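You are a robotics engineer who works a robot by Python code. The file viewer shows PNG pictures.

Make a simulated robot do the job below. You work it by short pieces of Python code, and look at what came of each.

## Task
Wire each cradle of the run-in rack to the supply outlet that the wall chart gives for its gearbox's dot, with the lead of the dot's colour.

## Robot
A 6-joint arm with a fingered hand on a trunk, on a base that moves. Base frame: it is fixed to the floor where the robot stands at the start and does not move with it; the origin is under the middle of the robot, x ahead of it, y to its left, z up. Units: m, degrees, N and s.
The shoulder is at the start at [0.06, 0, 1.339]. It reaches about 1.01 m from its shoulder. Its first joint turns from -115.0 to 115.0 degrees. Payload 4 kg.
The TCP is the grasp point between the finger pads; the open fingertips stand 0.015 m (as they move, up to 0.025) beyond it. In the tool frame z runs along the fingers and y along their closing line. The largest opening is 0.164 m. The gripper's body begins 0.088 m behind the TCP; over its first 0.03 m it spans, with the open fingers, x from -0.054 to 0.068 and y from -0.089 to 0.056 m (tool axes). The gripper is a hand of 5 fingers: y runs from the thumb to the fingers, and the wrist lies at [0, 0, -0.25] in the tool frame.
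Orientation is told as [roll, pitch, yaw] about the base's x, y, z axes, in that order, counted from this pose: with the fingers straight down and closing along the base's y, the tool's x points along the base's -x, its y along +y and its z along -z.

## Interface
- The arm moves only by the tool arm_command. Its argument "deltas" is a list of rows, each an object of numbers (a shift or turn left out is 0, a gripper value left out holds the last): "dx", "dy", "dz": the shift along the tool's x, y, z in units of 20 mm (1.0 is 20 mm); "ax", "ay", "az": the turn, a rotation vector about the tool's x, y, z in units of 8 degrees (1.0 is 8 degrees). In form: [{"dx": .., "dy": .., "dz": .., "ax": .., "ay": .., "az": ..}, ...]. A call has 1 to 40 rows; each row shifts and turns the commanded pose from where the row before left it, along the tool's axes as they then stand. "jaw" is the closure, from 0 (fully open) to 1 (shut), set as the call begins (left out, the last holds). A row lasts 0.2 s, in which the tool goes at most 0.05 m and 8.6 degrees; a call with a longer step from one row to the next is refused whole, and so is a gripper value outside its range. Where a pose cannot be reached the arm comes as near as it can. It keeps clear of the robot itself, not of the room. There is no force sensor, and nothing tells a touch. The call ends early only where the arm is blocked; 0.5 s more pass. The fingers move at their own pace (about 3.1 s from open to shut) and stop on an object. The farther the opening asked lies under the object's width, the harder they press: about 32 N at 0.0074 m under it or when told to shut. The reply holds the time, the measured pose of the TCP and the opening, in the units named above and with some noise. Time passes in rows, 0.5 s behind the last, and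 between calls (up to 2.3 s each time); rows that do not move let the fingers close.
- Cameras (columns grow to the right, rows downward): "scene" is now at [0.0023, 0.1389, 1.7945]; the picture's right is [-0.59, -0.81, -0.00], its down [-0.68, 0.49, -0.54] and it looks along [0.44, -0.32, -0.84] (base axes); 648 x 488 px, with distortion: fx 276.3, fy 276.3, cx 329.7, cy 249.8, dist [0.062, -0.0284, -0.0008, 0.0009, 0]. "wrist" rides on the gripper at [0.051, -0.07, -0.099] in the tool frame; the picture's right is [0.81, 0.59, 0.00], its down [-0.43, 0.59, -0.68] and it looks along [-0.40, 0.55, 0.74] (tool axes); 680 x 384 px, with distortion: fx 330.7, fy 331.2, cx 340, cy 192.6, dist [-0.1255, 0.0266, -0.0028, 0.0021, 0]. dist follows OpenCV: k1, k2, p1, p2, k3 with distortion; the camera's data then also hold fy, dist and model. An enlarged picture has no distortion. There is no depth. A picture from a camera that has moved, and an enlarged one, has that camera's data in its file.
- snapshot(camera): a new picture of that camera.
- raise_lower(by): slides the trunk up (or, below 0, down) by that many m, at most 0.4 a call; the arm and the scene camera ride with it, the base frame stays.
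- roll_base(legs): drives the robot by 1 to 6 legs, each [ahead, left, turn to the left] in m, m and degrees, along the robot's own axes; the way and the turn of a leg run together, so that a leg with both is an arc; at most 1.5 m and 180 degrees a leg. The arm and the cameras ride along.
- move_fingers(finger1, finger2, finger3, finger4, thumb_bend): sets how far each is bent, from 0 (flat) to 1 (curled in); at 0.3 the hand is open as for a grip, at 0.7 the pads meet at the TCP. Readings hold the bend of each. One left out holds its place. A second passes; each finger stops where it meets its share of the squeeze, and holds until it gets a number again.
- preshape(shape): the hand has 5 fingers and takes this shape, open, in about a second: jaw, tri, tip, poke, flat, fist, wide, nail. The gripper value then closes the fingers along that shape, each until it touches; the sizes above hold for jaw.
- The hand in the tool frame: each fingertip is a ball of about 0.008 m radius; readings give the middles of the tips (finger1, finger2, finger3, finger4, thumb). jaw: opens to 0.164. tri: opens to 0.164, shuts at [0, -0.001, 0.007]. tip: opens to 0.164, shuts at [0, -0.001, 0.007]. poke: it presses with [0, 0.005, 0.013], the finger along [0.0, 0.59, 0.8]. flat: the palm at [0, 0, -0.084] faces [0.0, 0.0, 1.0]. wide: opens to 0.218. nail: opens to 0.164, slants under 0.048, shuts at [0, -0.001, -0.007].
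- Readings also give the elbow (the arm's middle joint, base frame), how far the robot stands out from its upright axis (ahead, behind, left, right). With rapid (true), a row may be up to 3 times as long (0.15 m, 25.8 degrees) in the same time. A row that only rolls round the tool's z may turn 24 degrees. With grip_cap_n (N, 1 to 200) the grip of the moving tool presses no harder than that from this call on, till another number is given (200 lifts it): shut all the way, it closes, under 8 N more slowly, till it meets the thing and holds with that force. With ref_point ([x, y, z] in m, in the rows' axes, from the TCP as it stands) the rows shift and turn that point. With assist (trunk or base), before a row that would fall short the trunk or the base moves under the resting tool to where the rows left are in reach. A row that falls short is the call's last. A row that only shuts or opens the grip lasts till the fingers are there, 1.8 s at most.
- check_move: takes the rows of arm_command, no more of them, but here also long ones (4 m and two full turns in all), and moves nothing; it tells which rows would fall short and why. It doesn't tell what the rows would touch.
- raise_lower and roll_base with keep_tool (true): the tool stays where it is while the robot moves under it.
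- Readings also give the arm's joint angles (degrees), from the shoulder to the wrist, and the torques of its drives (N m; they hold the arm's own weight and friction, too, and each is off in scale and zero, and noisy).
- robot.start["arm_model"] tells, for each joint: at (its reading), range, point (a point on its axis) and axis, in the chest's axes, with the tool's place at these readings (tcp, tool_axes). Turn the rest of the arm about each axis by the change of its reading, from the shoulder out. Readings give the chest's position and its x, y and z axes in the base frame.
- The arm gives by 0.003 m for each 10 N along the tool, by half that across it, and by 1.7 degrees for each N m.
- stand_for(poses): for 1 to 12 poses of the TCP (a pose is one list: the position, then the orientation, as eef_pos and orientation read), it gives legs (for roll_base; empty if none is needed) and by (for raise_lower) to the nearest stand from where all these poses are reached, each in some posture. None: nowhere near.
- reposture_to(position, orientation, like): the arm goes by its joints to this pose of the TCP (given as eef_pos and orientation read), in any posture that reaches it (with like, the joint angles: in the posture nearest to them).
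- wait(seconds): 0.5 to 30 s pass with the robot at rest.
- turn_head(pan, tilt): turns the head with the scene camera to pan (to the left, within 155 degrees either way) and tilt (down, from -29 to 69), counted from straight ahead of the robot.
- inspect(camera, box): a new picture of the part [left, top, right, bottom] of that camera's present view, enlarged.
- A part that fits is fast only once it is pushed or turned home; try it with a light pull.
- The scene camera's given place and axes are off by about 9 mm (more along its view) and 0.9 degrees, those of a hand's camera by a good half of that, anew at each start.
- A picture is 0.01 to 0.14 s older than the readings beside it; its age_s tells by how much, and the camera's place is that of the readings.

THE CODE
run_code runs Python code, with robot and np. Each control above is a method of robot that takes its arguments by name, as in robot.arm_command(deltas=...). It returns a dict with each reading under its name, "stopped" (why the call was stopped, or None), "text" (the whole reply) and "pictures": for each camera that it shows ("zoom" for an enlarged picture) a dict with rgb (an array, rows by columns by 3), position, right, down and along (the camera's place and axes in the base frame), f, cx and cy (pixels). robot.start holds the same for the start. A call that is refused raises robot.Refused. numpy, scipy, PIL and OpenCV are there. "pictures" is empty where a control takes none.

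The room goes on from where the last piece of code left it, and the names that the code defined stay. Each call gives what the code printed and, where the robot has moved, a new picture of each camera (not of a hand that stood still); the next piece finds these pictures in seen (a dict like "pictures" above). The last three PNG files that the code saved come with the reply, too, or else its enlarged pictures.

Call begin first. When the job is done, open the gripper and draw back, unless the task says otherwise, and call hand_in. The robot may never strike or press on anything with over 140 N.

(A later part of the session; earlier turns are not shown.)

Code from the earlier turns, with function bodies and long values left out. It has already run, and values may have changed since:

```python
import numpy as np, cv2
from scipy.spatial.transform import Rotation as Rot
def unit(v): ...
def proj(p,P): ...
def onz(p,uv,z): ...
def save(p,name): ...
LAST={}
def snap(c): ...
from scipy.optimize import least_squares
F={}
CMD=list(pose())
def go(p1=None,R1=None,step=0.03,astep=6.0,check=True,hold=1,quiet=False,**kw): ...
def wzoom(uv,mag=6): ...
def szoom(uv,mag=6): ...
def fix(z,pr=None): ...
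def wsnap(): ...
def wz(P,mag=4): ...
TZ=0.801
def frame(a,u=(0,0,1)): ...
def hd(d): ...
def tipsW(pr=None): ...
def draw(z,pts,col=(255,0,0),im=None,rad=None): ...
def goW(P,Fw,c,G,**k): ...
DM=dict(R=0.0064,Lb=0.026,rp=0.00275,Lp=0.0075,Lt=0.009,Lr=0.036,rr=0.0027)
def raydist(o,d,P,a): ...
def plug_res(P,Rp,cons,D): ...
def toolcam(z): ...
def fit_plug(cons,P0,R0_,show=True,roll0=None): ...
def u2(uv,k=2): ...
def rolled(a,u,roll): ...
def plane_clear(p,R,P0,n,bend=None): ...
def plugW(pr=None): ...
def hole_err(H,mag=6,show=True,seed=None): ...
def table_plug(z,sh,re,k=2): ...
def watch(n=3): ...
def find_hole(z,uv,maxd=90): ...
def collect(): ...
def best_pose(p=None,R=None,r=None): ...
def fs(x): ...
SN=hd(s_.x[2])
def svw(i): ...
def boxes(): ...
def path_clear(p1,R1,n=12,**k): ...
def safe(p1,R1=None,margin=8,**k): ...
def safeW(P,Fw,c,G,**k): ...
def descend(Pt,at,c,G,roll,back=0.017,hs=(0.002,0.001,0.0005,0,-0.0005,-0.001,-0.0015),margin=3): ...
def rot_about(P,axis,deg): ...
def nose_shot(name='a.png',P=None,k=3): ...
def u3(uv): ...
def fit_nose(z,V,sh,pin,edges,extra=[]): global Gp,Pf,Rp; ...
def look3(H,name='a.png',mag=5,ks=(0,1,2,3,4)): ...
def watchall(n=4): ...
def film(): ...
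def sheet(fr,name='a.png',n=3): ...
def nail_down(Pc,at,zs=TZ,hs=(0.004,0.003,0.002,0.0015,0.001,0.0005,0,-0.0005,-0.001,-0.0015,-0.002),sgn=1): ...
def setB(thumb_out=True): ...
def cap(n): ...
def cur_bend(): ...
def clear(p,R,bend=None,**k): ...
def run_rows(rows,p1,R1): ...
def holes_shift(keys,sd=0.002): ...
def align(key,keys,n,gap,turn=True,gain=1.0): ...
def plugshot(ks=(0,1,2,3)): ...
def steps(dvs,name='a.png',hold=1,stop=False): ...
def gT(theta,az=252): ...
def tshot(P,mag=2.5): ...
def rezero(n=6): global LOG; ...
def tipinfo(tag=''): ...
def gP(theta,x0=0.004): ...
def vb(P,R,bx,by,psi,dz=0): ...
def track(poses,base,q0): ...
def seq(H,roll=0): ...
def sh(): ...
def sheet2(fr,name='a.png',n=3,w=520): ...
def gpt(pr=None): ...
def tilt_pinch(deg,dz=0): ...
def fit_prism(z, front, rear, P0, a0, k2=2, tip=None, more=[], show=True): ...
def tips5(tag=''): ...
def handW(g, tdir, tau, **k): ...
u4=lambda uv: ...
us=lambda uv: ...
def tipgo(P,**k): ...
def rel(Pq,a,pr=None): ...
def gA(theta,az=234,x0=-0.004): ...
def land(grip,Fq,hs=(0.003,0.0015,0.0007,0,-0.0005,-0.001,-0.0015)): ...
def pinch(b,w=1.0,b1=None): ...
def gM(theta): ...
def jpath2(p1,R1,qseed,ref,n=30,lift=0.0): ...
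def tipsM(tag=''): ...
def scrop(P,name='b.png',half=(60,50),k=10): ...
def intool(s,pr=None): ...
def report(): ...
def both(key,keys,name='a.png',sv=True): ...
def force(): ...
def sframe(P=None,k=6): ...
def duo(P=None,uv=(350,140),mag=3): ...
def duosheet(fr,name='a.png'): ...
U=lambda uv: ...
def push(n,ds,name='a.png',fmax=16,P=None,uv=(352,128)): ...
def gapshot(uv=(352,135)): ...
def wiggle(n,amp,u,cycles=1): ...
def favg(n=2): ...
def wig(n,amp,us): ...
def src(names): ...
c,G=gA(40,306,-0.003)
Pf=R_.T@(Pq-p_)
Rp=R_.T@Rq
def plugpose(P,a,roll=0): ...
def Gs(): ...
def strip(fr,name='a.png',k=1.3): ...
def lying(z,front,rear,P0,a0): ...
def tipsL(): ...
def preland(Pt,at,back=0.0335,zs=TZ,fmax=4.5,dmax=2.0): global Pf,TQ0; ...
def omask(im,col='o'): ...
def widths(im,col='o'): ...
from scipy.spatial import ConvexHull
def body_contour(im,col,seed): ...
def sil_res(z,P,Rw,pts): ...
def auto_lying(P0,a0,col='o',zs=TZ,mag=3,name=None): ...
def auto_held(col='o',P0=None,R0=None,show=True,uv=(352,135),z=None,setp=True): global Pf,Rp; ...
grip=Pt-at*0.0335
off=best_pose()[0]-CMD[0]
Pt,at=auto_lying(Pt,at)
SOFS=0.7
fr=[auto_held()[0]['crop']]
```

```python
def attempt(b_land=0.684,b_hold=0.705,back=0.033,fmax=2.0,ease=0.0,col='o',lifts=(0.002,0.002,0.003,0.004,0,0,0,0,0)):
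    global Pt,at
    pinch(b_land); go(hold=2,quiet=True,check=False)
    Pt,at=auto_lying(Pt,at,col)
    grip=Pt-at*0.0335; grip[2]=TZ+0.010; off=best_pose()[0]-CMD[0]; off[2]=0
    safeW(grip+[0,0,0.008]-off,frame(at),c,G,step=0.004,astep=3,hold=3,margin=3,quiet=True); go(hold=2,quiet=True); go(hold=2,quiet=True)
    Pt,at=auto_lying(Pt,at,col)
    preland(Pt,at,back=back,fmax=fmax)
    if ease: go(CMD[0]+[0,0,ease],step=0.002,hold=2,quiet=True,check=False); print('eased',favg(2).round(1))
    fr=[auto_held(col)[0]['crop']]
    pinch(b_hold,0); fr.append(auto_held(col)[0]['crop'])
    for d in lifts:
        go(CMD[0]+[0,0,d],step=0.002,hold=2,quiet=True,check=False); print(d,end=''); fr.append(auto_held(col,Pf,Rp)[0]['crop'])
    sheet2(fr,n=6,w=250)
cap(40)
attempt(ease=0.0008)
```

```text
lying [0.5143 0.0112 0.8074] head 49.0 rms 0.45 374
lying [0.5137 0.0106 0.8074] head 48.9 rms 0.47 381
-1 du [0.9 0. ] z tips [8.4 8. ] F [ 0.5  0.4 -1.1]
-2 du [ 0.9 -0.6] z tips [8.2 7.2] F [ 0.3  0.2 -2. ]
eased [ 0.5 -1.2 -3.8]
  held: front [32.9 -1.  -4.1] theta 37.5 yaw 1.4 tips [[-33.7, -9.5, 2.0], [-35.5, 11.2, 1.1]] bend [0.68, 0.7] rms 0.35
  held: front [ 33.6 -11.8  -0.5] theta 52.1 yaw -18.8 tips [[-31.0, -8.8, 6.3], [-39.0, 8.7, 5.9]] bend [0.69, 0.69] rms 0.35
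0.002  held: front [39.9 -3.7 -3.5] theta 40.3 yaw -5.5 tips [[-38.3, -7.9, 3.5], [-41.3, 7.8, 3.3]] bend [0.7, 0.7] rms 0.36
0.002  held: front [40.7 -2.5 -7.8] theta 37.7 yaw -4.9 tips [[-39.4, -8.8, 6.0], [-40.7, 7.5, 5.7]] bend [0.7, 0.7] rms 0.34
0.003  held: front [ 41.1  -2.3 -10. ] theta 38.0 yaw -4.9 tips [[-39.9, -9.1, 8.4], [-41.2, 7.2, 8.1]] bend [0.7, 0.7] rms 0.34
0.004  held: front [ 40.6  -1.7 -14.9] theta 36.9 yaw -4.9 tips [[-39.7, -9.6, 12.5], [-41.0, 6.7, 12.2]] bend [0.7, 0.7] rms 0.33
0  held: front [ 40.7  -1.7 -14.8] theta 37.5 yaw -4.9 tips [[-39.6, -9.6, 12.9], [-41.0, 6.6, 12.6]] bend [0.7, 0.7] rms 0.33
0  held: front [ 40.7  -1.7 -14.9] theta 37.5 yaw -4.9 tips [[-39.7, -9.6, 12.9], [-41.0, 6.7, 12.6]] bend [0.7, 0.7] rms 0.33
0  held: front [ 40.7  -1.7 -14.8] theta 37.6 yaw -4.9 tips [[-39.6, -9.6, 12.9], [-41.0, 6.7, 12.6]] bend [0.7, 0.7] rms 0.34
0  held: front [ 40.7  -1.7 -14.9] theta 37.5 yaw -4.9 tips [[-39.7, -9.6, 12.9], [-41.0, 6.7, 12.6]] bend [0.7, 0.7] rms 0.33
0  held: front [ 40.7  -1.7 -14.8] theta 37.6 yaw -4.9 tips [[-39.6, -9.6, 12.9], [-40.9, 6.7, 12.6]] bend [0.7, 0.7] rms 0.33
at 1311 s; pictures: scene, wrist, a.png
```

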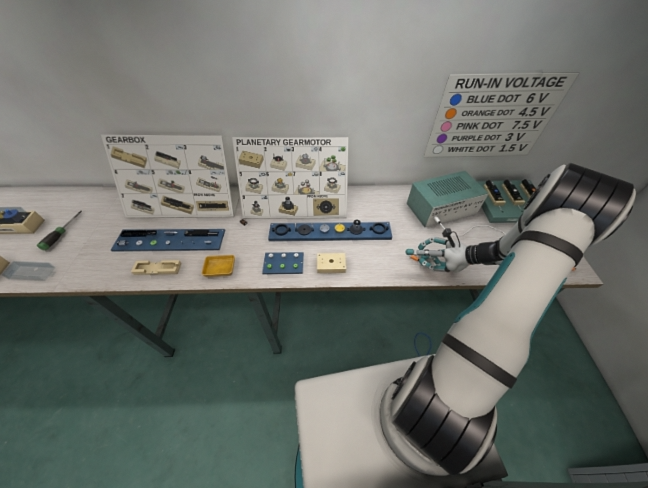

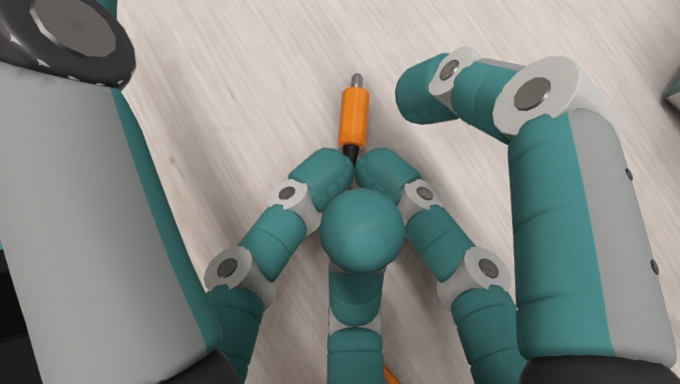

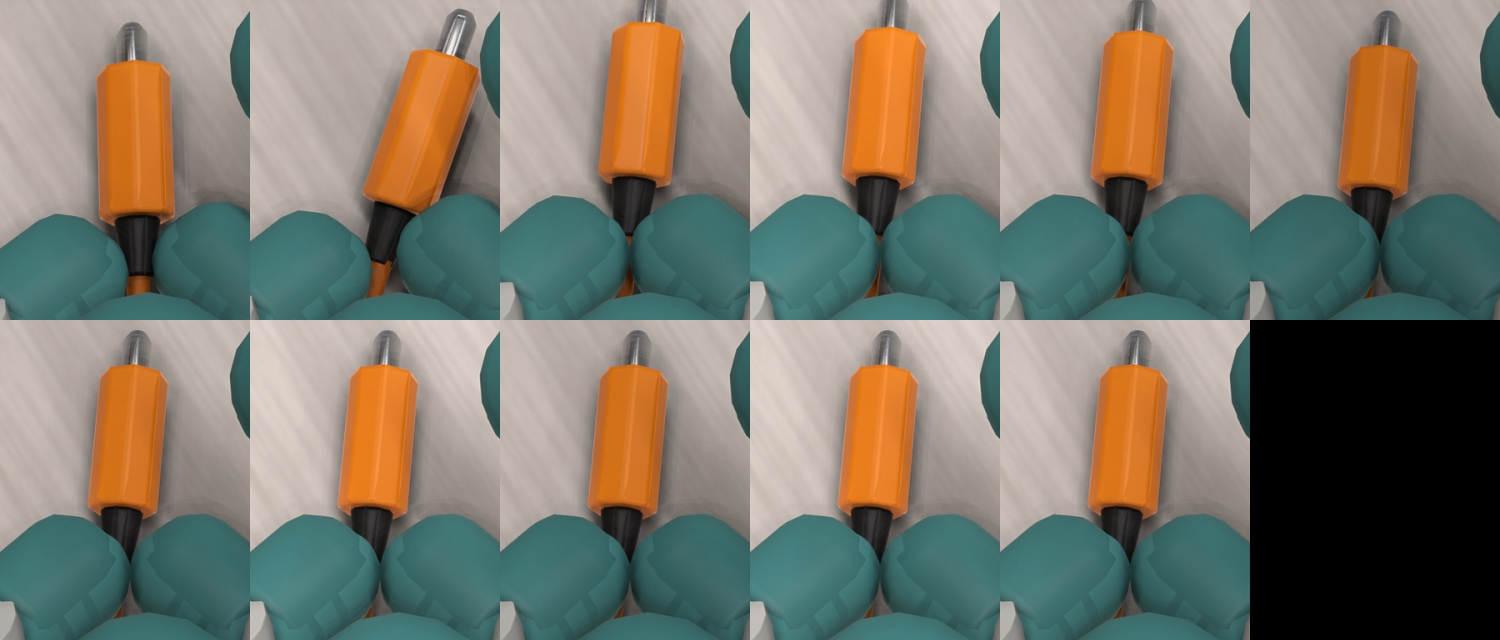

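```python
def tipoff(col):
    z_,P_,R_=auto_held(col,show=False,setp=False); a=R_[:,0]
    # use the known flat lie: offset of the tip middle from the plug's body centre, in world axes
    p,R=best_pose(); T=np.array(LAST['fingertips'])[[1,3]].mean(0); M=P_-a*0.013
    aw=unit((R@a)*[1,1,0]); return ((R@(T-M))@frame(aw))*1000-[13,0,0],z_,aw
def hover_land(b_land=0.689,back=33.3,target=2.3,col='o'):
    global Pt,at
    pinch(0.68,0); pinch(b_land); go(hold=2,quiet=True,check=False)
    Pt,at=auto_lying(Pt,at,col)
    grip=Pt-at*0.0345; grip[2]=TZ+0.010; off=best_pose()[0]-CMD[0]; off[2]=0
    safeW(grip+[0,0,0.010]-off,frame(at),c,G,step=0.004,astep=3,hold=3,margin=3,quiet=True); go(hold=2,quiet=True); go(hold=2,quiet=True)
    Pt,at=auto_lying(Pt,at,col); T=tipsW()[[1,3]].mean(0); d=Pt-at*(back/1000+0.0005)-T; d[2]=-0.005
    goW(gpt()+d,frame(at),c,G,step=0.002,hold=2,quiet=True,check=False)
    for i in range(12):
        v,z_,aw=tipoff(col); print(v.round(1),[LAST['bend'][k] for k in (1,3)],tipsL().round(1).tolist())
        if v[2]<target+0.15: break
        dz=-min(max((v[2]-target)*0.6,0.3),2.0); d=frame(aw)@np.array([(-back-v[0])*0.5,-v[1]*0.5,dz])/1000
        go(CMD[0]+d,step=0.002,hold=2,quiet=True,check=False)
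    return z_
cap(12)
z_=hover_land(); save(cv2.resize(z_['rgb'],None,fx=2,fy=2),'a.png')
```

```text
lying [0.5208 0.0137 0.8074] head 44.0 rms 0.65 393
lying [0.5207 0.0151 0.8074] head 43.8 rms 0.5 390
[-34.  -0.  11.] [0.68, 0.68] [[-1.6, -11.9, -0.1], [0.1, 10.9, -0.7]]
[-33.1   0.6   8.2] [0.68, 0.68] [[-1.6, -11.9, -0.1], [0.1, 10.9, -0.7]]
[-33.2  -0.2   6.1] [0.68, 0.68] [[-1.6, -11.9, -0.1], [0.1, 10.9, -0.7]]
[-33.8  -0.6   3.6] [0.68, 0.68] [[-1.6, -11.9, -0.1], [0.1, 10.9, -0.7]]
[-33.9   0.5   3.4] [0.68, 0.68] [[-1.6, -11.9, -0.1], [0.1, 10.9, -0.7]]
[-32.8  -0.2   3.2] [0.68, 0.68] [[-1.6, -11.9, -0.1], [0.1, 10.9, -0.7]]
[-33.9   0.2   2.4] [0.68, 0.68] [[-1.6, -11.9, -0.1], [0.1, 10.9, -0.7]]
at 1324 s; pictures: scene, wrist, a.png
```

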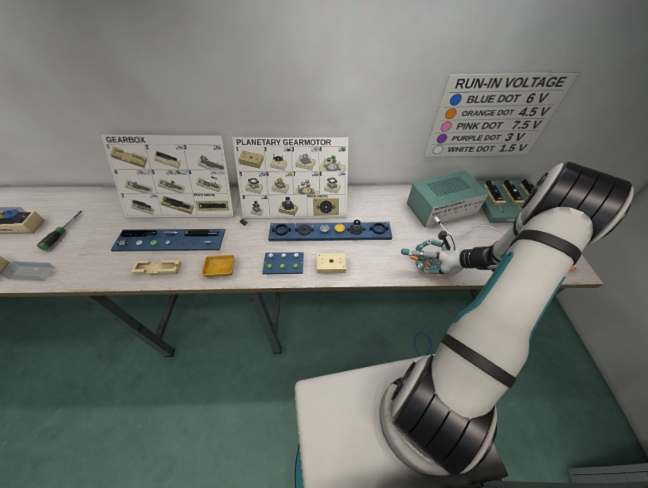

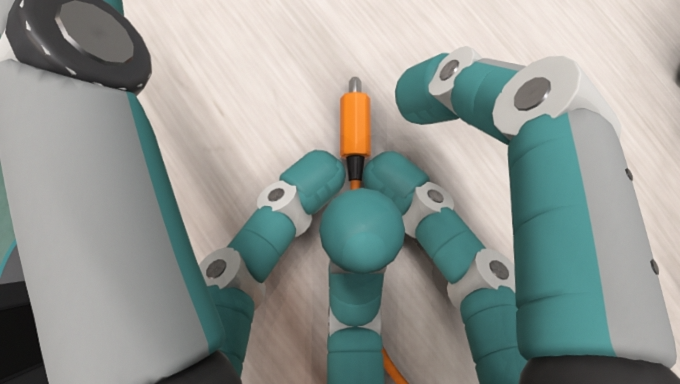

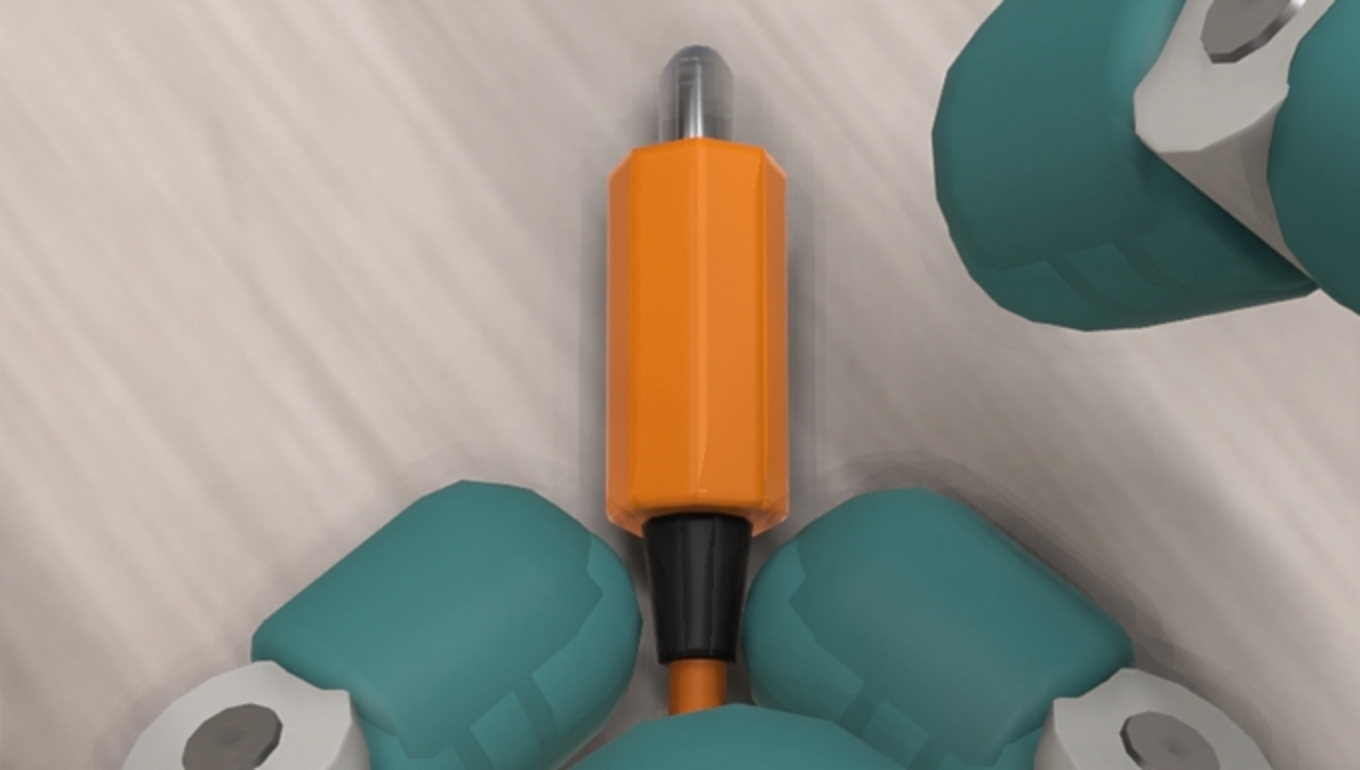

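```python
col='o'
pinch(0.708,0); fr=[auto_held(col)[0]['crop']]
for d in (0,0.003,0.002,0.003,0.004,0,0,0,0,0,0):
    go(CMD[0]+[0,0,d],step=0.002,hold=2,quiet=True,check=False); print(d,end=''); fr.append(auto_held(col,Pf,Rp)[0]['crop'])
sheet2(fr,n=6,w=250)
```

```text
held: front [34.3  0.3 -3.4] theta 38.4 yaw 0.4 tips [[-34.2, -8.1, 2.8], [-33.0, 9.4, 1.6]] bend [0.69, 0.69] rms 0.28
0  held: front [34.1  0.3 -2.9] theta 39.6 yaw 0.7 tips [[-33.0, -7.8, 2.3], [-33.6, 9.4, 2.3]] bend [0.69, 0.69] rms 0.32
0.003  held: front [33.8  0.5 -6.3] theta 34.9 yaw 0.8 tips [[-34.4, -9.2, 2.1], [-33.7, 9.3, 2.9]] bend [0.69, 0.69] rms 0.29
0.002  held: front [33.7  0.5 -7. ] theta 33.0 yaw 0.8 tips [[-34.3, -9.3, 1.7], [-33.7, 9.2, 2.6]] bend [0.69, 0.69] rms 0.29
0.003  held: front [33.8  0.5 -7.2] theta 32.9 yaw 0.7 tips [[-34.4, -9.3, 1.8], [-33.8, 9.2, 2.6]] bend [0.69, 0.69] rms 0.3
0.004  held: front [33.8  0.6 -7.2] theta 33.4 yaw 0.8 tips [[-34.5, -9.3, 2.1], [-33.8, 9.2, 2.9]] bend [0.69, 0.69] rms 0.31
0  held: front [33.8  0.5 -7.2] theta 33.4 yaw 0.8 tips [[-34.5, -9.3, 2.1], [-33.8, 9.2, 2.9]] bend [0.69, 0.69] rms 0.31
0  held: front [33.8  0.5 -7.2] theta 33.4 yaw 0.8 tips [[-34.5, -9.3, 2.0], [-33.8, 9.2, 2.9]] bend [0.69, 0.69] rms 0.31
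0  held: front [33.8  0.6 -7.1] theta 33.5 yaw 0.8 tips [[-34.5, -9.3, 2.1], [-33.8, 9.2, 2.9]] bend [0.69, 0.69] rms 0.31
0  held: front [33.9  0.6 -7.2] theta 33.4 yaw 0.8 tips [[-34.5, -9.3, 2.1], [-33.8, 9.2, 2.9]] bend [0.69, 0.69] rms 0.31
0  held: front [33.8  0.6 -7.2] theta 33.3 yaw 0.8 tips [[-34.5, -9.3, 2.0], [-33.8, 9.2, 2.8]] bend [0.69, 0.69] rms 0.31
0  held: front [33.9  0.6 -7.2] theta 33.4 yaw 0.8 tips [[-34.5, -9.3, 2.1], [-33.8, 9.2, 2.9]] bend [0.69, 0.69] rms 0.31
at 1334 s; pictures: scene, wrist, a.png
```

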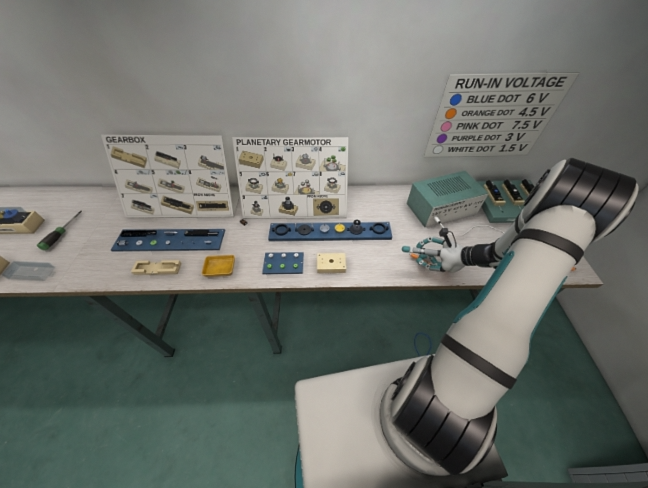

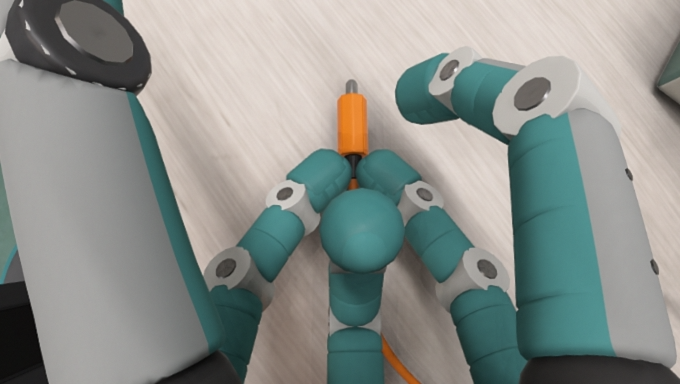

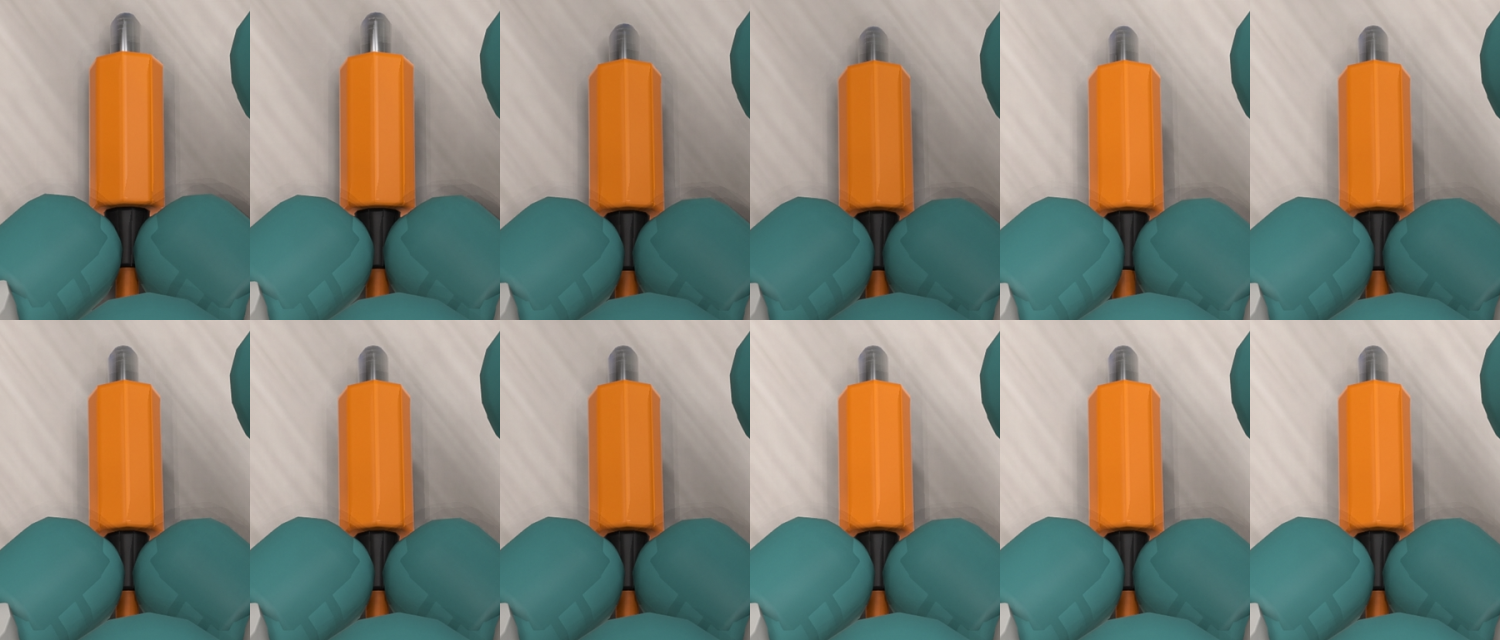

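```python
def held_ok(col):
    z_,P_,R_=auto_held(col,Pf,Rp,setp=False); ok=np.linalg.norm(P_-R_[:,0]*0.03-(Pf-Rp[:,0]*0.03))<0.003
    return ok,z_
def carry(way,col,step=0.006,astep=2,margin=8):
    fr=[]
    for w in way:
        safe(*w,step=step,astep=astep,hold=1,margin=margin,quiet=True); ok,z_=held_ok(col); fr.append(z_['crop'])
        if not ok: print('HOLD CHANGED'); break
    strip(fr,k=0.9); return ok
way=[plugpose([0.515,-0.04,0.828],hd(33)),plugpose([0.51,-0.11,0.85],hd(22)),plugpose([0.535,-0.20,0.862],hd(10)),plugpose(F['s45']-SN*0.06+[0,0,0.004],hd(8.2))]
print(track(way,(-0.038,0.248,0.3),LAST['joint angles']))
carry(way,'o')
S=snap('scene'); s=szoom(proj(S,np.array([0.52,-0.22,0.82])),3.2); save(cv2.resize(s['rgb'],None,fx=2,fy=2,interpolation=cv2.INTER_CUBIC),'b.png')
```

```text
[([56, 52, 0, 103, 76, 59, -7], 0.0), ([60, 50, 0, 103, 80, 57, -3], 0.0), ([61, 52, 0, 95, 85, 52, 5], 0.0), ([56, 57, 0, 84, 86, 49, 12], 0.0)]
  held: front [34.   0.9 -7.8] theta 33.7 yaw 1.4 tips [[-34.8, -9.3, 2.8], [-34.0, 9.2, 3.7]] bend [0.69, 0.69] rms 0.31
  held: front [33.6 -2.5 -8.4] theta 33.8 yaw -4.8 tips [[-33.5, -8.5, 2.4], [-34.7, 8.9, 4.1]] bend [0.69, 0.69] rms 0.35
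  held: front [33.8 -2.5 -9.5] theta 33.5 yaw -4.7 tips [[-33.8, -8.4, 3.3], [-35.1, 9.0, 5.0]] bend [0.69, 0.69] rms 0.35
  held: front [ 33.7  -2.  -10.3] theta 32.2 yaw -3.9 tips [[-34.0, -8.4, 3.3], [-35.0, 9.0, 5.1]] bend [0.69, 0.69] rms 0.38
at 1349 s; pictures: scene, wrist, a.png, b.png
```

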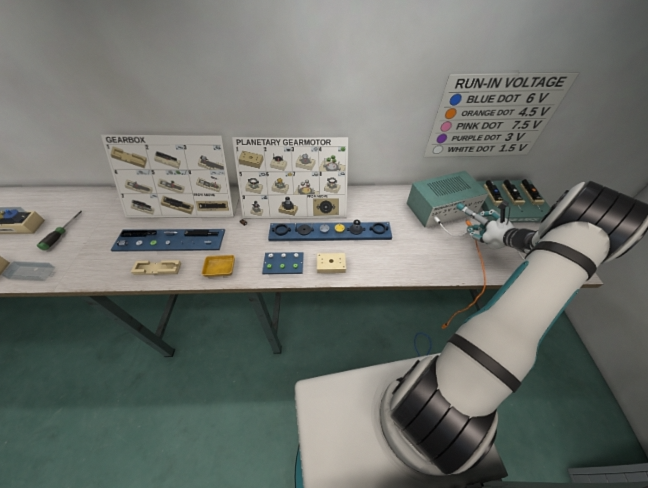

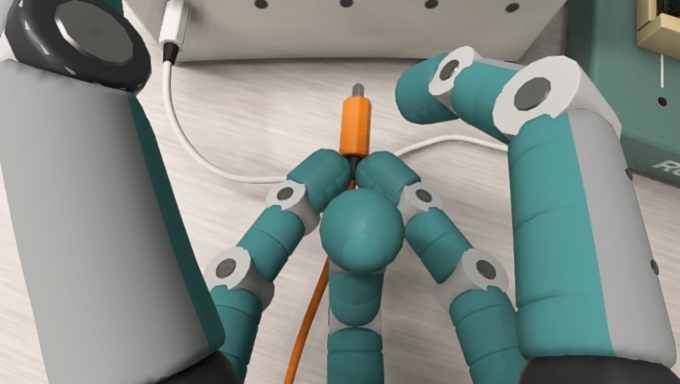

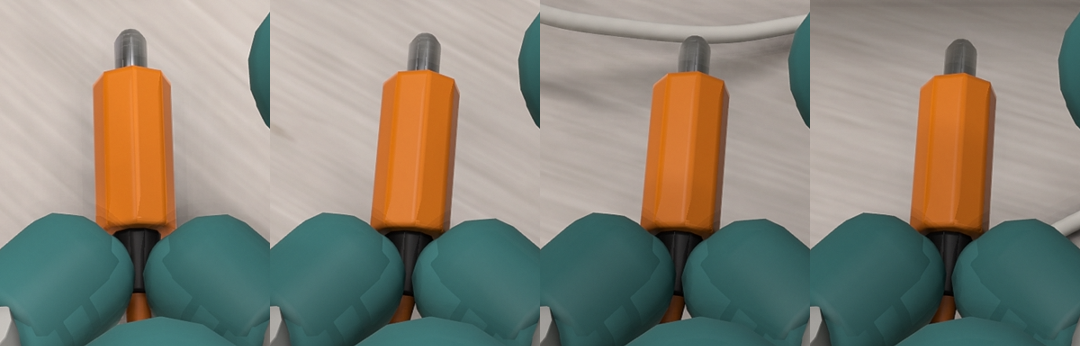

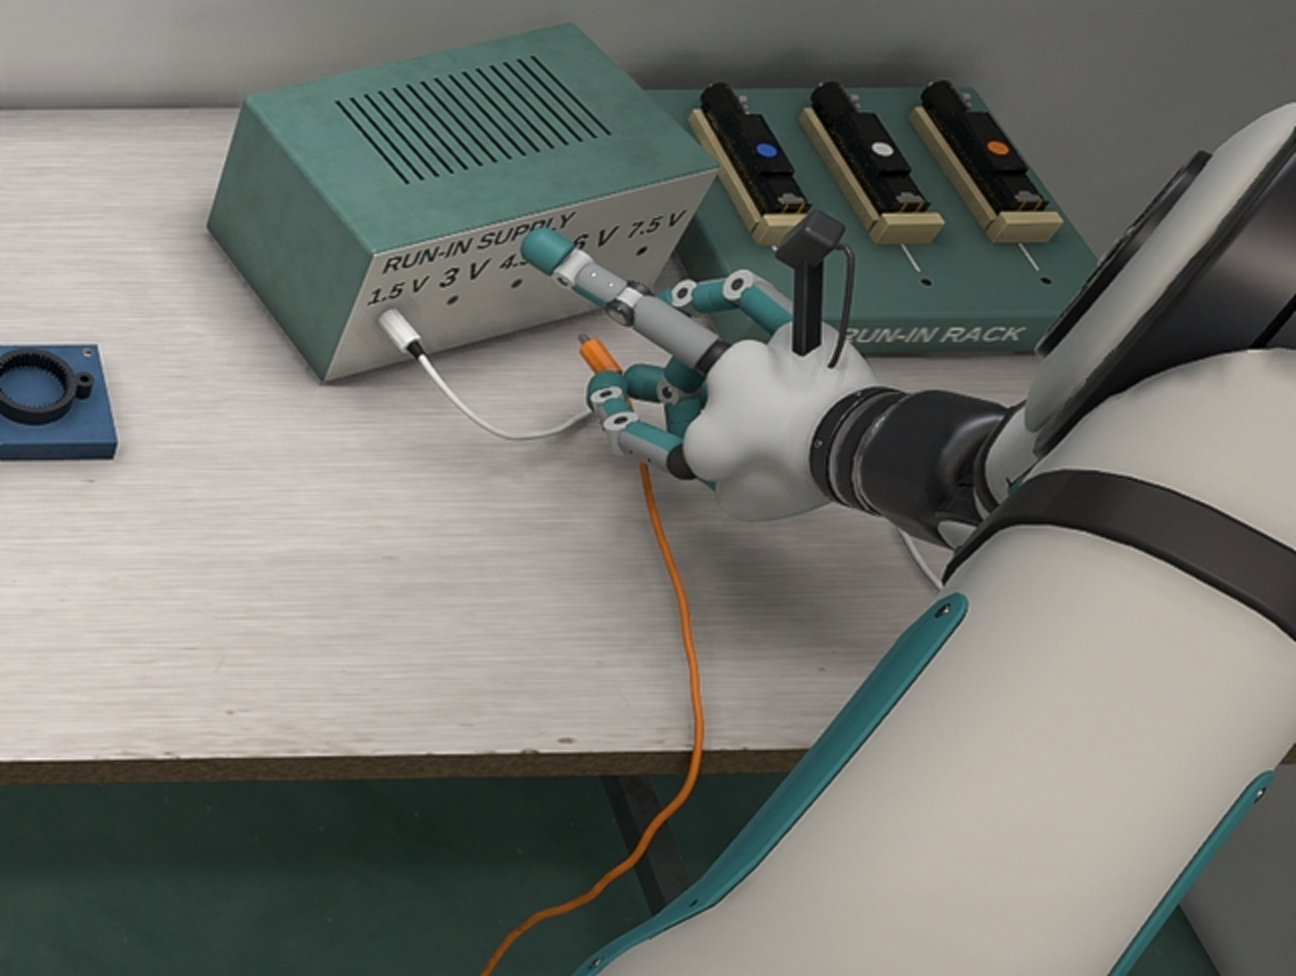

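```python
Q_=Rot.from_rotvec([0,0,np.radians(-0.5)]).as_matrix(); s6_=F['s6'].copy()
for k in ('s15','s3','s45','s6','s75'): F[k]=s6_+Q_@(F[k]-s6_)+SN*0.0005
SN=hd(8.15)
def refit(col,show=True):
    global Pf,Rp
    z_,P_,R_=auto_held(col,Pf,Rp,show=show); B=P_-R_[:,0]*0.034; P2=P_+unit(z_['position']-P_)*0.0014
    Rp=frame(unit(P2-B),G[:,2]); Pf=P2; return z_
KS=['s3','s45','s6','s75']
refit('o')
safe(*plugpose(F['s45']-SN*0.021-[0,0,0.001],SN),step=0.008,astep=2,hold=2,margin=6,quiet=True)
refit('o'); align('s45',KS,SN,0.004)
refit('o'); align('s45',KS,SN,0.0005,turn=False)
refit('o'); align('s45',KS,SN,None)
o=both('s45',KS)
print(clear(*CMD))
```

```text
held: front [ 33.7  -2.  -10.2] theta 32.1 yaw -3.9 tips [[-33.9, -8.4, 3.2], [-35.0, 9.0, 4.9]] bend [0.69, 0.69] rms 0.36
  held: front [33.1 -2.  -9. ] theta 33.1 yaw -4.1 tips [[-33.1, -8.4, 2.6], [-34.2, 9.0, 4.4]] bend [0.69, 0.69] rms 0.41
n 2 shift [-0.95  0.7   0.28] res [ 0.1 -0.6 -0.1  0.6] sd [0.17 0.07 0.25]
angle 1.2 gap 12.26 lat [-0.22  1.53 -2.22]
  held: front [32.9 -2.  -8.3] theta 34.2 yaw -4.1 tips [[-32.8, -8.4, 2.6], [-33.8, 9.0, 4.4]] bend [0.69, 0.69] rms 0.38
n 2 shift [-0.46  0.84 -0.56] res [-0.   0.4  0.1 -0.4] sd [0.15 0.06 0.24]
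angle 1.0 gap 4.5 lat [-0.01  0.05 -0.82]
  held: front [32.7 -2.  -8.2] theta 33.4 yaw -4.0 tips [[-32.6, -8.5, 2.0], [-33.7, 8.9, 3.8]] bend [0.69, 0.69] rms 0.37
n 1 shift [-0.04  0.62  0.21] res [0. 0.] sd [0.91 0.63 1.67]
angle 0.3 gap 0.46 lat [ 0.11 -0.79  0.96]
n 1 shift [-0.06  0.63  0.21] res [0. 0.] sd [0.91 0.63 1.67]
[(14.6, 'supply', 'f1.3.00'), (47.0, 'table', 'f4.3.00'), (50.9, 'w_s', 'f4.1.50'), (89.1, 'rack', 'f2.1.00')]
at 1365 s; pictures: scene, wrist, a.png
```

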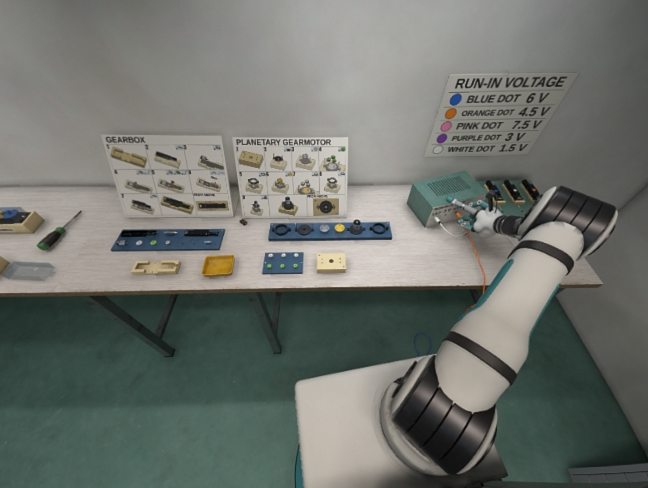

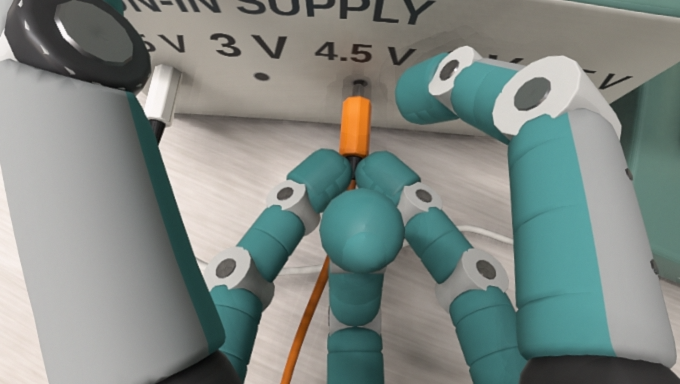

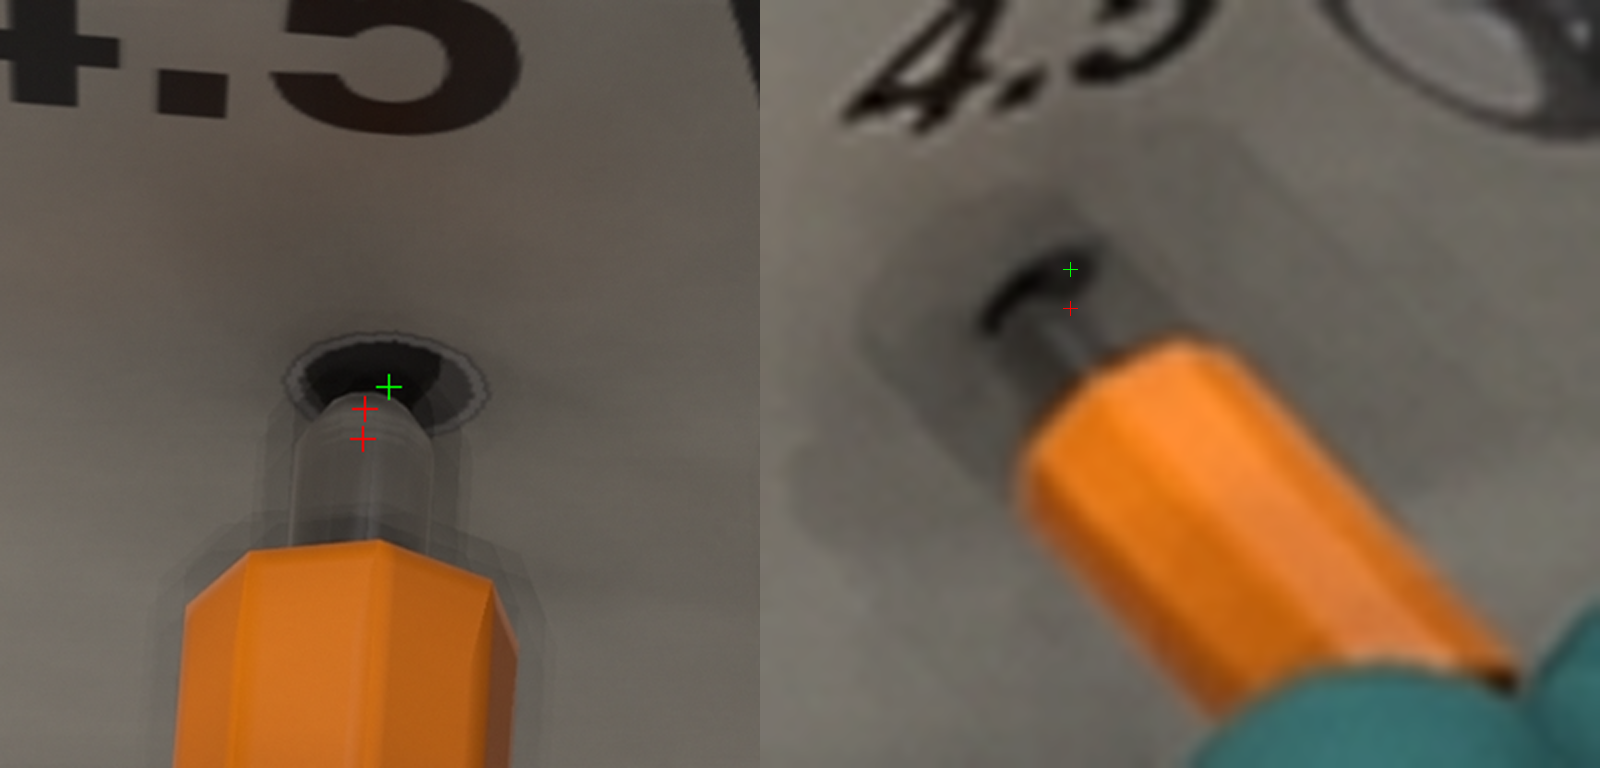

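```python
def state(key,n,col,tag=''):
    z_=refit(col,show=False); P,Rw=plugW(); a=Rw[:,0]; Hh=F[key]+HS; f_=force()
    # slide the fit along the sight line until the pin lies on the hole's axis
    p,R=best_pose(); cam=p+R@z_['position']; d=unit(P-cam); tip=P+a*0.006; e=Hh-tip; e-=n*(e@n); dp=d-n*(d@n); k=(e@dp)/(dp@dp)
    gap=(Hh-(P+d*k))@n; B=frame(n,p+R@G[:,2]-p)
    T=np.array(LAST['fingertips'])[[1,3]]; v=(T-Pf)@frame(Rp[:,0],G[:,2])*1000
    print(tag,'gap',round(gap*1000,1),'slide',round(k*1000,1),'tilt(l,u)',np.degrees(a@B[:,1:]).round(1),'theta',np.degrees(np.arccos(Rp[2,0])).round(1),'tips',v.round(1).tolist(),'F',(f_@B).round(1))
    return gap,a,f_@n,z_
def pushloop(key,n,col,steps,fmax=7,gain=0.5,name='a.png',uv=(352,128)):
    fr=[]; corr=np.zeros(3)
    for d in steps:
        go(CMD[0]+n*d+corr,step=0.002,hold=2,quiet=True,check=False)
        gap,a,fn,z_=state(key,n,col,d); fr.append(z_['crop'])
        e=a-n*(a@n); corr=np.clip(e*0.04*gain,-0.0012,0.0012) if gap<0.008 else np.zeros(3)
        if abs(fn)>fmax: print('force limit'); break
    sheet2(fr,name,n=min(6,len(fr)),w=250)
HS=np.array([-0.0003,0.0007,-0.0002])
go(CMD[0]+[0.0001,-0.0009,0.0006],step=0.002,hold=2,quiet=True,check=False)
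TQ0=np.array(LAST['joint torques']); state('s45',SN,'o')
pushloop('s45',SN,'o',[0.0015,0.0015,0.001,0.001,0.001,0.001],fmax=6)
```

```text
gap 8.4 slide 0.7 tilt(l,u) [0.5 2.2] theta 37.4 tips [[-31.8, -8.5, 2.7], [-32.6, 8.9, 4.5]] F [0. 0. 0.]
0.0015 gap 7.3 slide 1.4 tilt(l,u) [0.5 1.6] theta 36.8 tips [[-31.9, -9.3, 2.4], [-33.7, 7.7, 3.8]] F [-0.5  0.1  1.2]
0.0015 gap 7.3 slide 1.4 tilt(l,u) [1.  1.9] theta 37.1 tips [[-31.4, -9.4, 3.2], [-33.0, 7.6, 4.5]] F [0.6 0.1 1.6]
0.001 gap 7.4 slide 2.0 tilt(l,u) [-0.5  1. ] theta 36.3 tips [[-31.3, -7.9, 2.0], [-31.5, 6.5, 4.9]] F [1.2 0.2 1.5]
Traceback (most recent call last):
  File "code214", line 3, in state
    z_=refit(col,show=False); P,Rw=plugW(); a=Rw[:,0]; Hh=F[key]+HS; f_=force()
  File "code213", line 7, in refit
    z_,P_,R_=auto_held(col,Pf,Rp,show=show); B=P_-R_[:,0]*0.034; P2=P_+unit(z_['position']-P_)*0.0014
             ~~~~~~~~~^^^^^^^^^^^^^^^^^^^^^
  File "code207", line 6, in auto_held
    pts,ce=body_contour(z['rgb'],col,proj(z,P0-R0[:,0]*0.013)); best=None
           ~~~~~~~~~~~~^^^^^^^^^^^^^^^^^^^^^^^^^^^^^^^^^^^^^^^
  File "code206", line 7, in body_contour
    n,lab,st,ce=cv2.connectedComponentsWithStats(o); i=1+np.argmin(np.linalg.norm(ce[1:]-seed,axis=1))
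                                                         ~~~~~~~~~^^^^^^^^^^^^^^^^^^^^^^^^^^^^^^^^^^^^
ValueError: attempt to get argmin of an empty sequence
at 1373 s; pictures: scene, wrist, 2580_zoom.png, 2582_zoom.png, 2584_zoom.png
```

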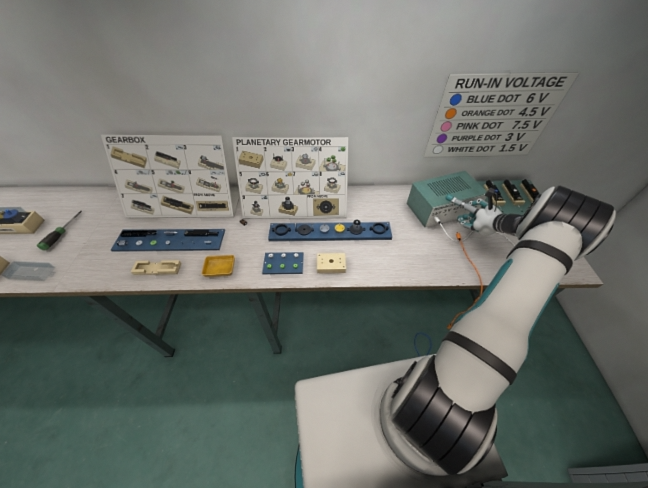

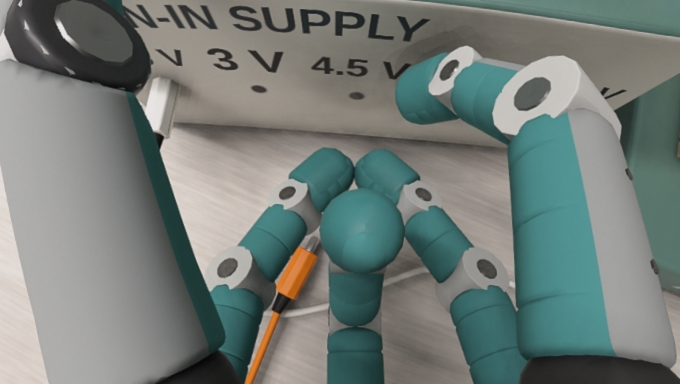

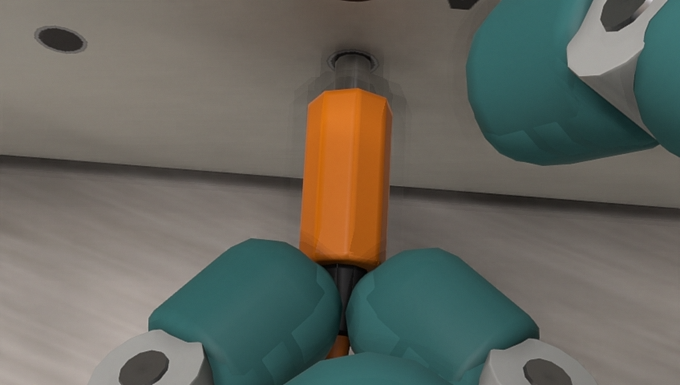

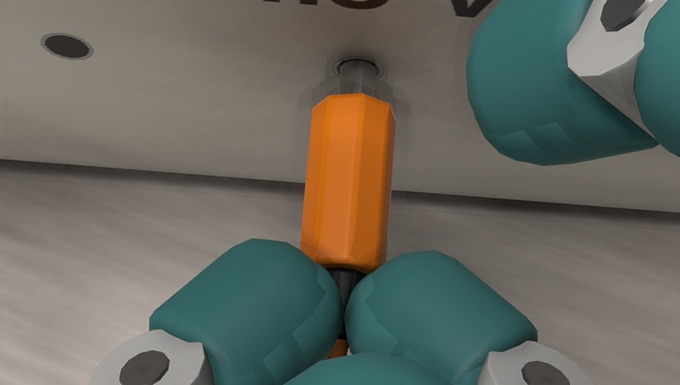

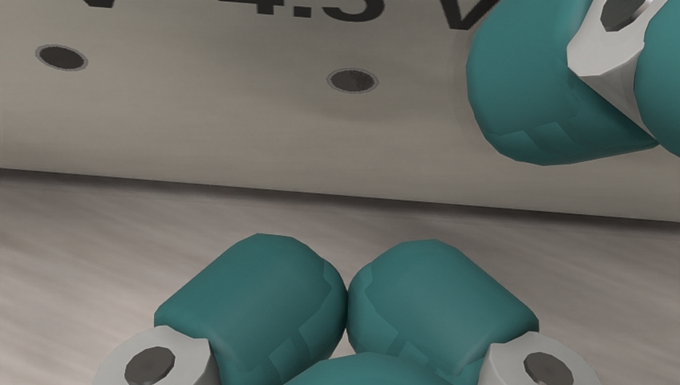

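```python
W=wsnap(); save(cv2.resize(W['rgb'],None,fx=2,fy=2,interpolation=cv2.INTER_CUBIC),'a.png')
S=snap('scene'); s=szoom(proj(S,np.array([0.45,-0.2,0.76])),2.6); save(cv2.resize(s['rgb'],None,fx=2,fy=2,interpolation=cv2.INTER_CUBIC),'b.png')
```

```text
at 1376 s; pictures: a.png, b.png
```

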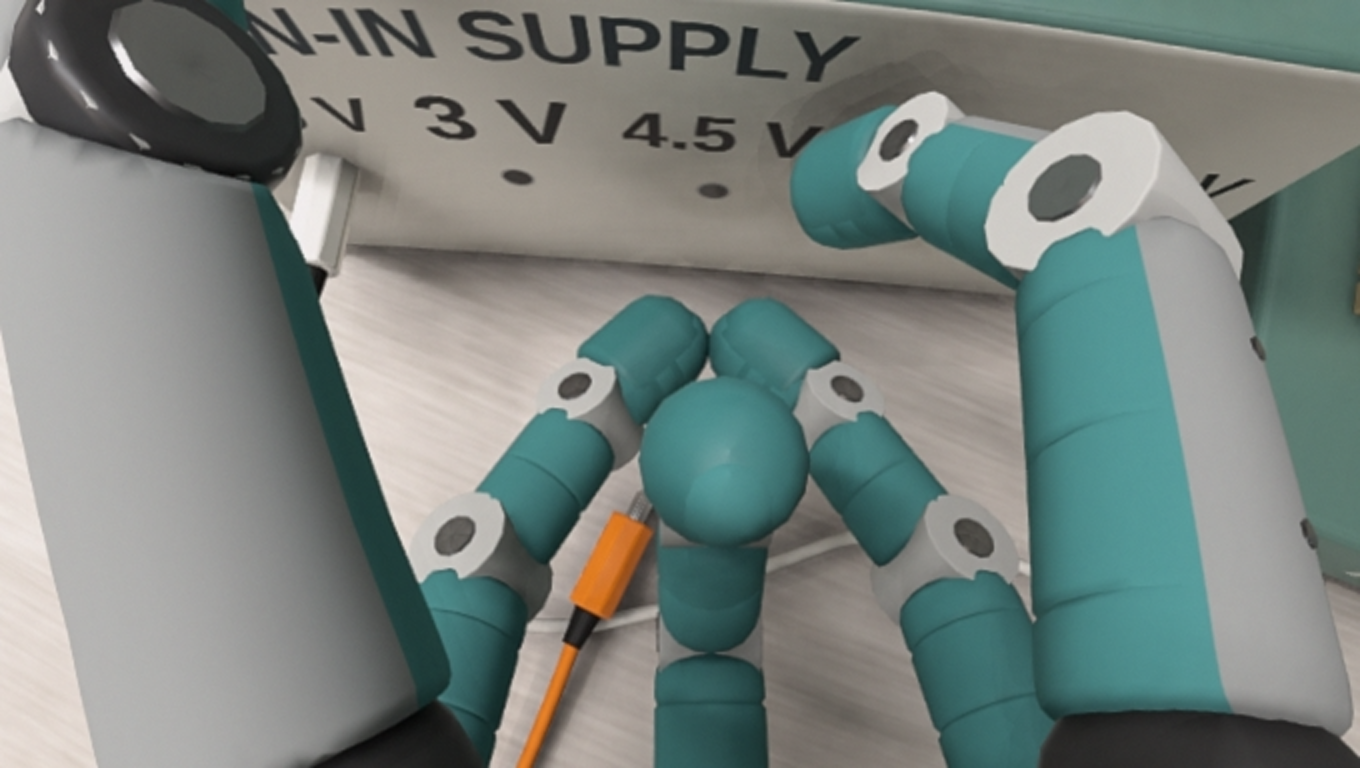

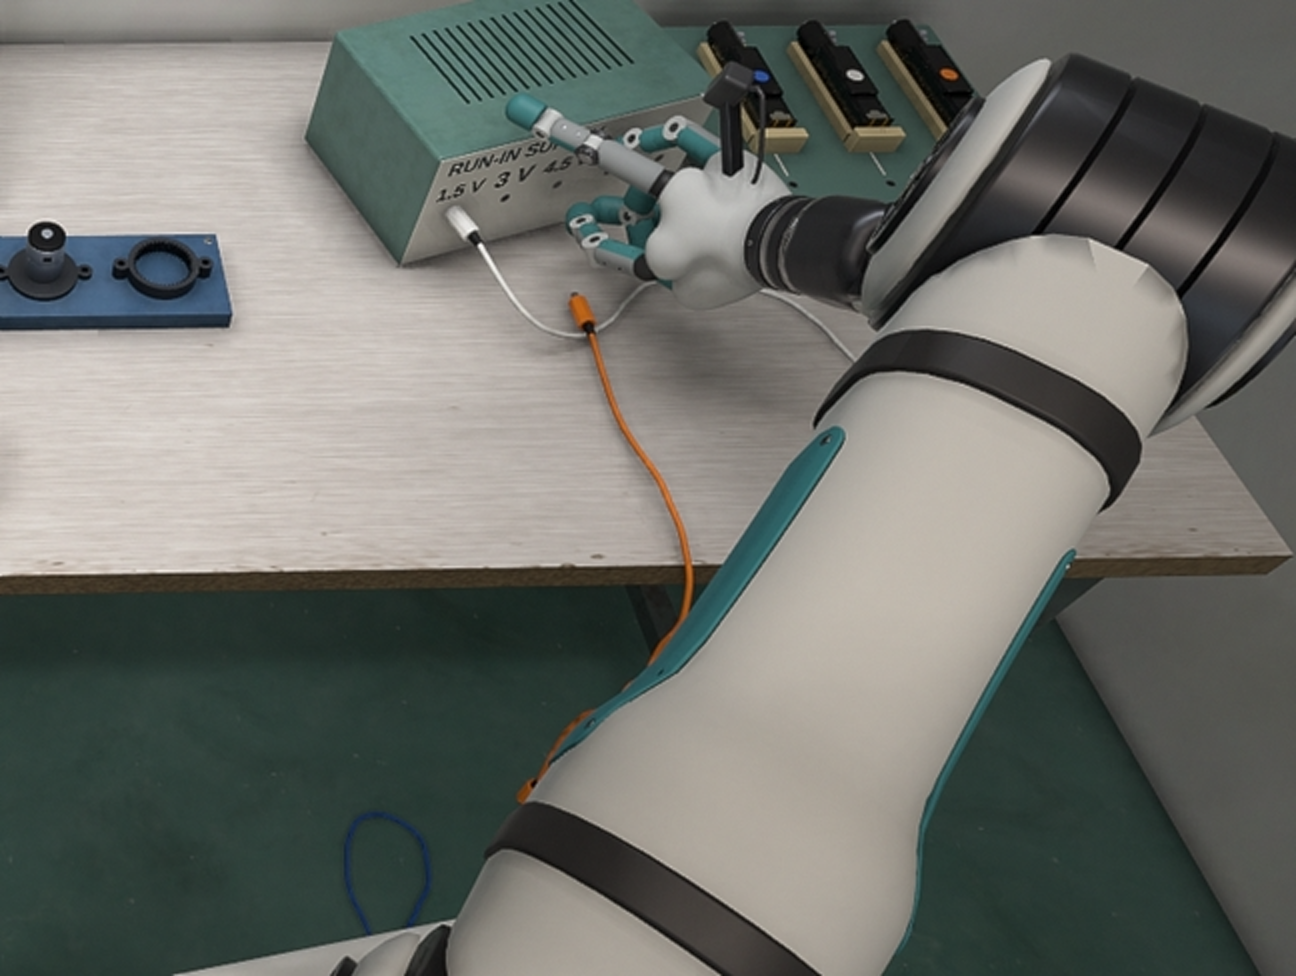

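```python
safe(CMD[0]-SN*0.03+[0,0,0.03],step=0.01,hold=0,quiet=True)
safe(CMD[0]+[-0.08,0.0,0.08],step=0.02,hold=1,quiet=True)
W=wsnap(); save(cv2.resize(W['rgb'],None,fx=2,fy=2,interpolation=cv2.INTER_CUBIC),'a.png')
print(LAST['joint angles'],gpt())
S1=snap('scene'); s1=szoom(proj(S1,np.array([0.40,-0.24,0.68])),2.6); save(cv2.resize(s1['rgb'],None,fx=2,fy=2,interpolation=cv2.INTER_CUBIC),'b.png')
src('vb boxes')
```

```text
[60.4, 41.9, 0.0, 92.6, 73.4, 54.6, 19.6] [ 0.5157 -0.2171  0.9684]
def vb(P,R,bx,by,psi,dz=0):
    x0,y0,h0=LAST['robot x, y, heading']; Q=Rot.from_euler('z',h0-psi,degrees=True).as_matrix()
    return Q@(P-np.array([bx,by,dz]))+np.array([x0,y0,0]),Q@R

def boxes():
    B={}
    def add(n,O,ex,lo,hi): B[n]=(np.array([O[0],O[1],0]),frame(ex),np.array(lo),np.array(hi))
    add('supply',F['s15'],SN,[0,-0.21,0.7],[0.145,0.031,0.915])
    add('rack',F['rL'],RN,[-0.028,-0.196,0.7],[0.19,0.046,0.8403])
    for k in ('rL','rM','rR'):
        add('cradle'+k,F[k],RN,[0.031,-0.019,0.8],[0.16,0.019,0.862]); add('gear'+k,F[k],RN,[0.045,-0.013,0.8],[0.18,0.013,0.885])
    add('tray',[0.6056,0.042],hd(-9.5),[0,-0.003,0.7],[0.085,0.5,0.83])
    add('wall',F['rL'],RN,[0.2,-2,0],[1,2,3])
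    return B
at 1380 s; pictures: scene, wrist, a.png, b.png
```

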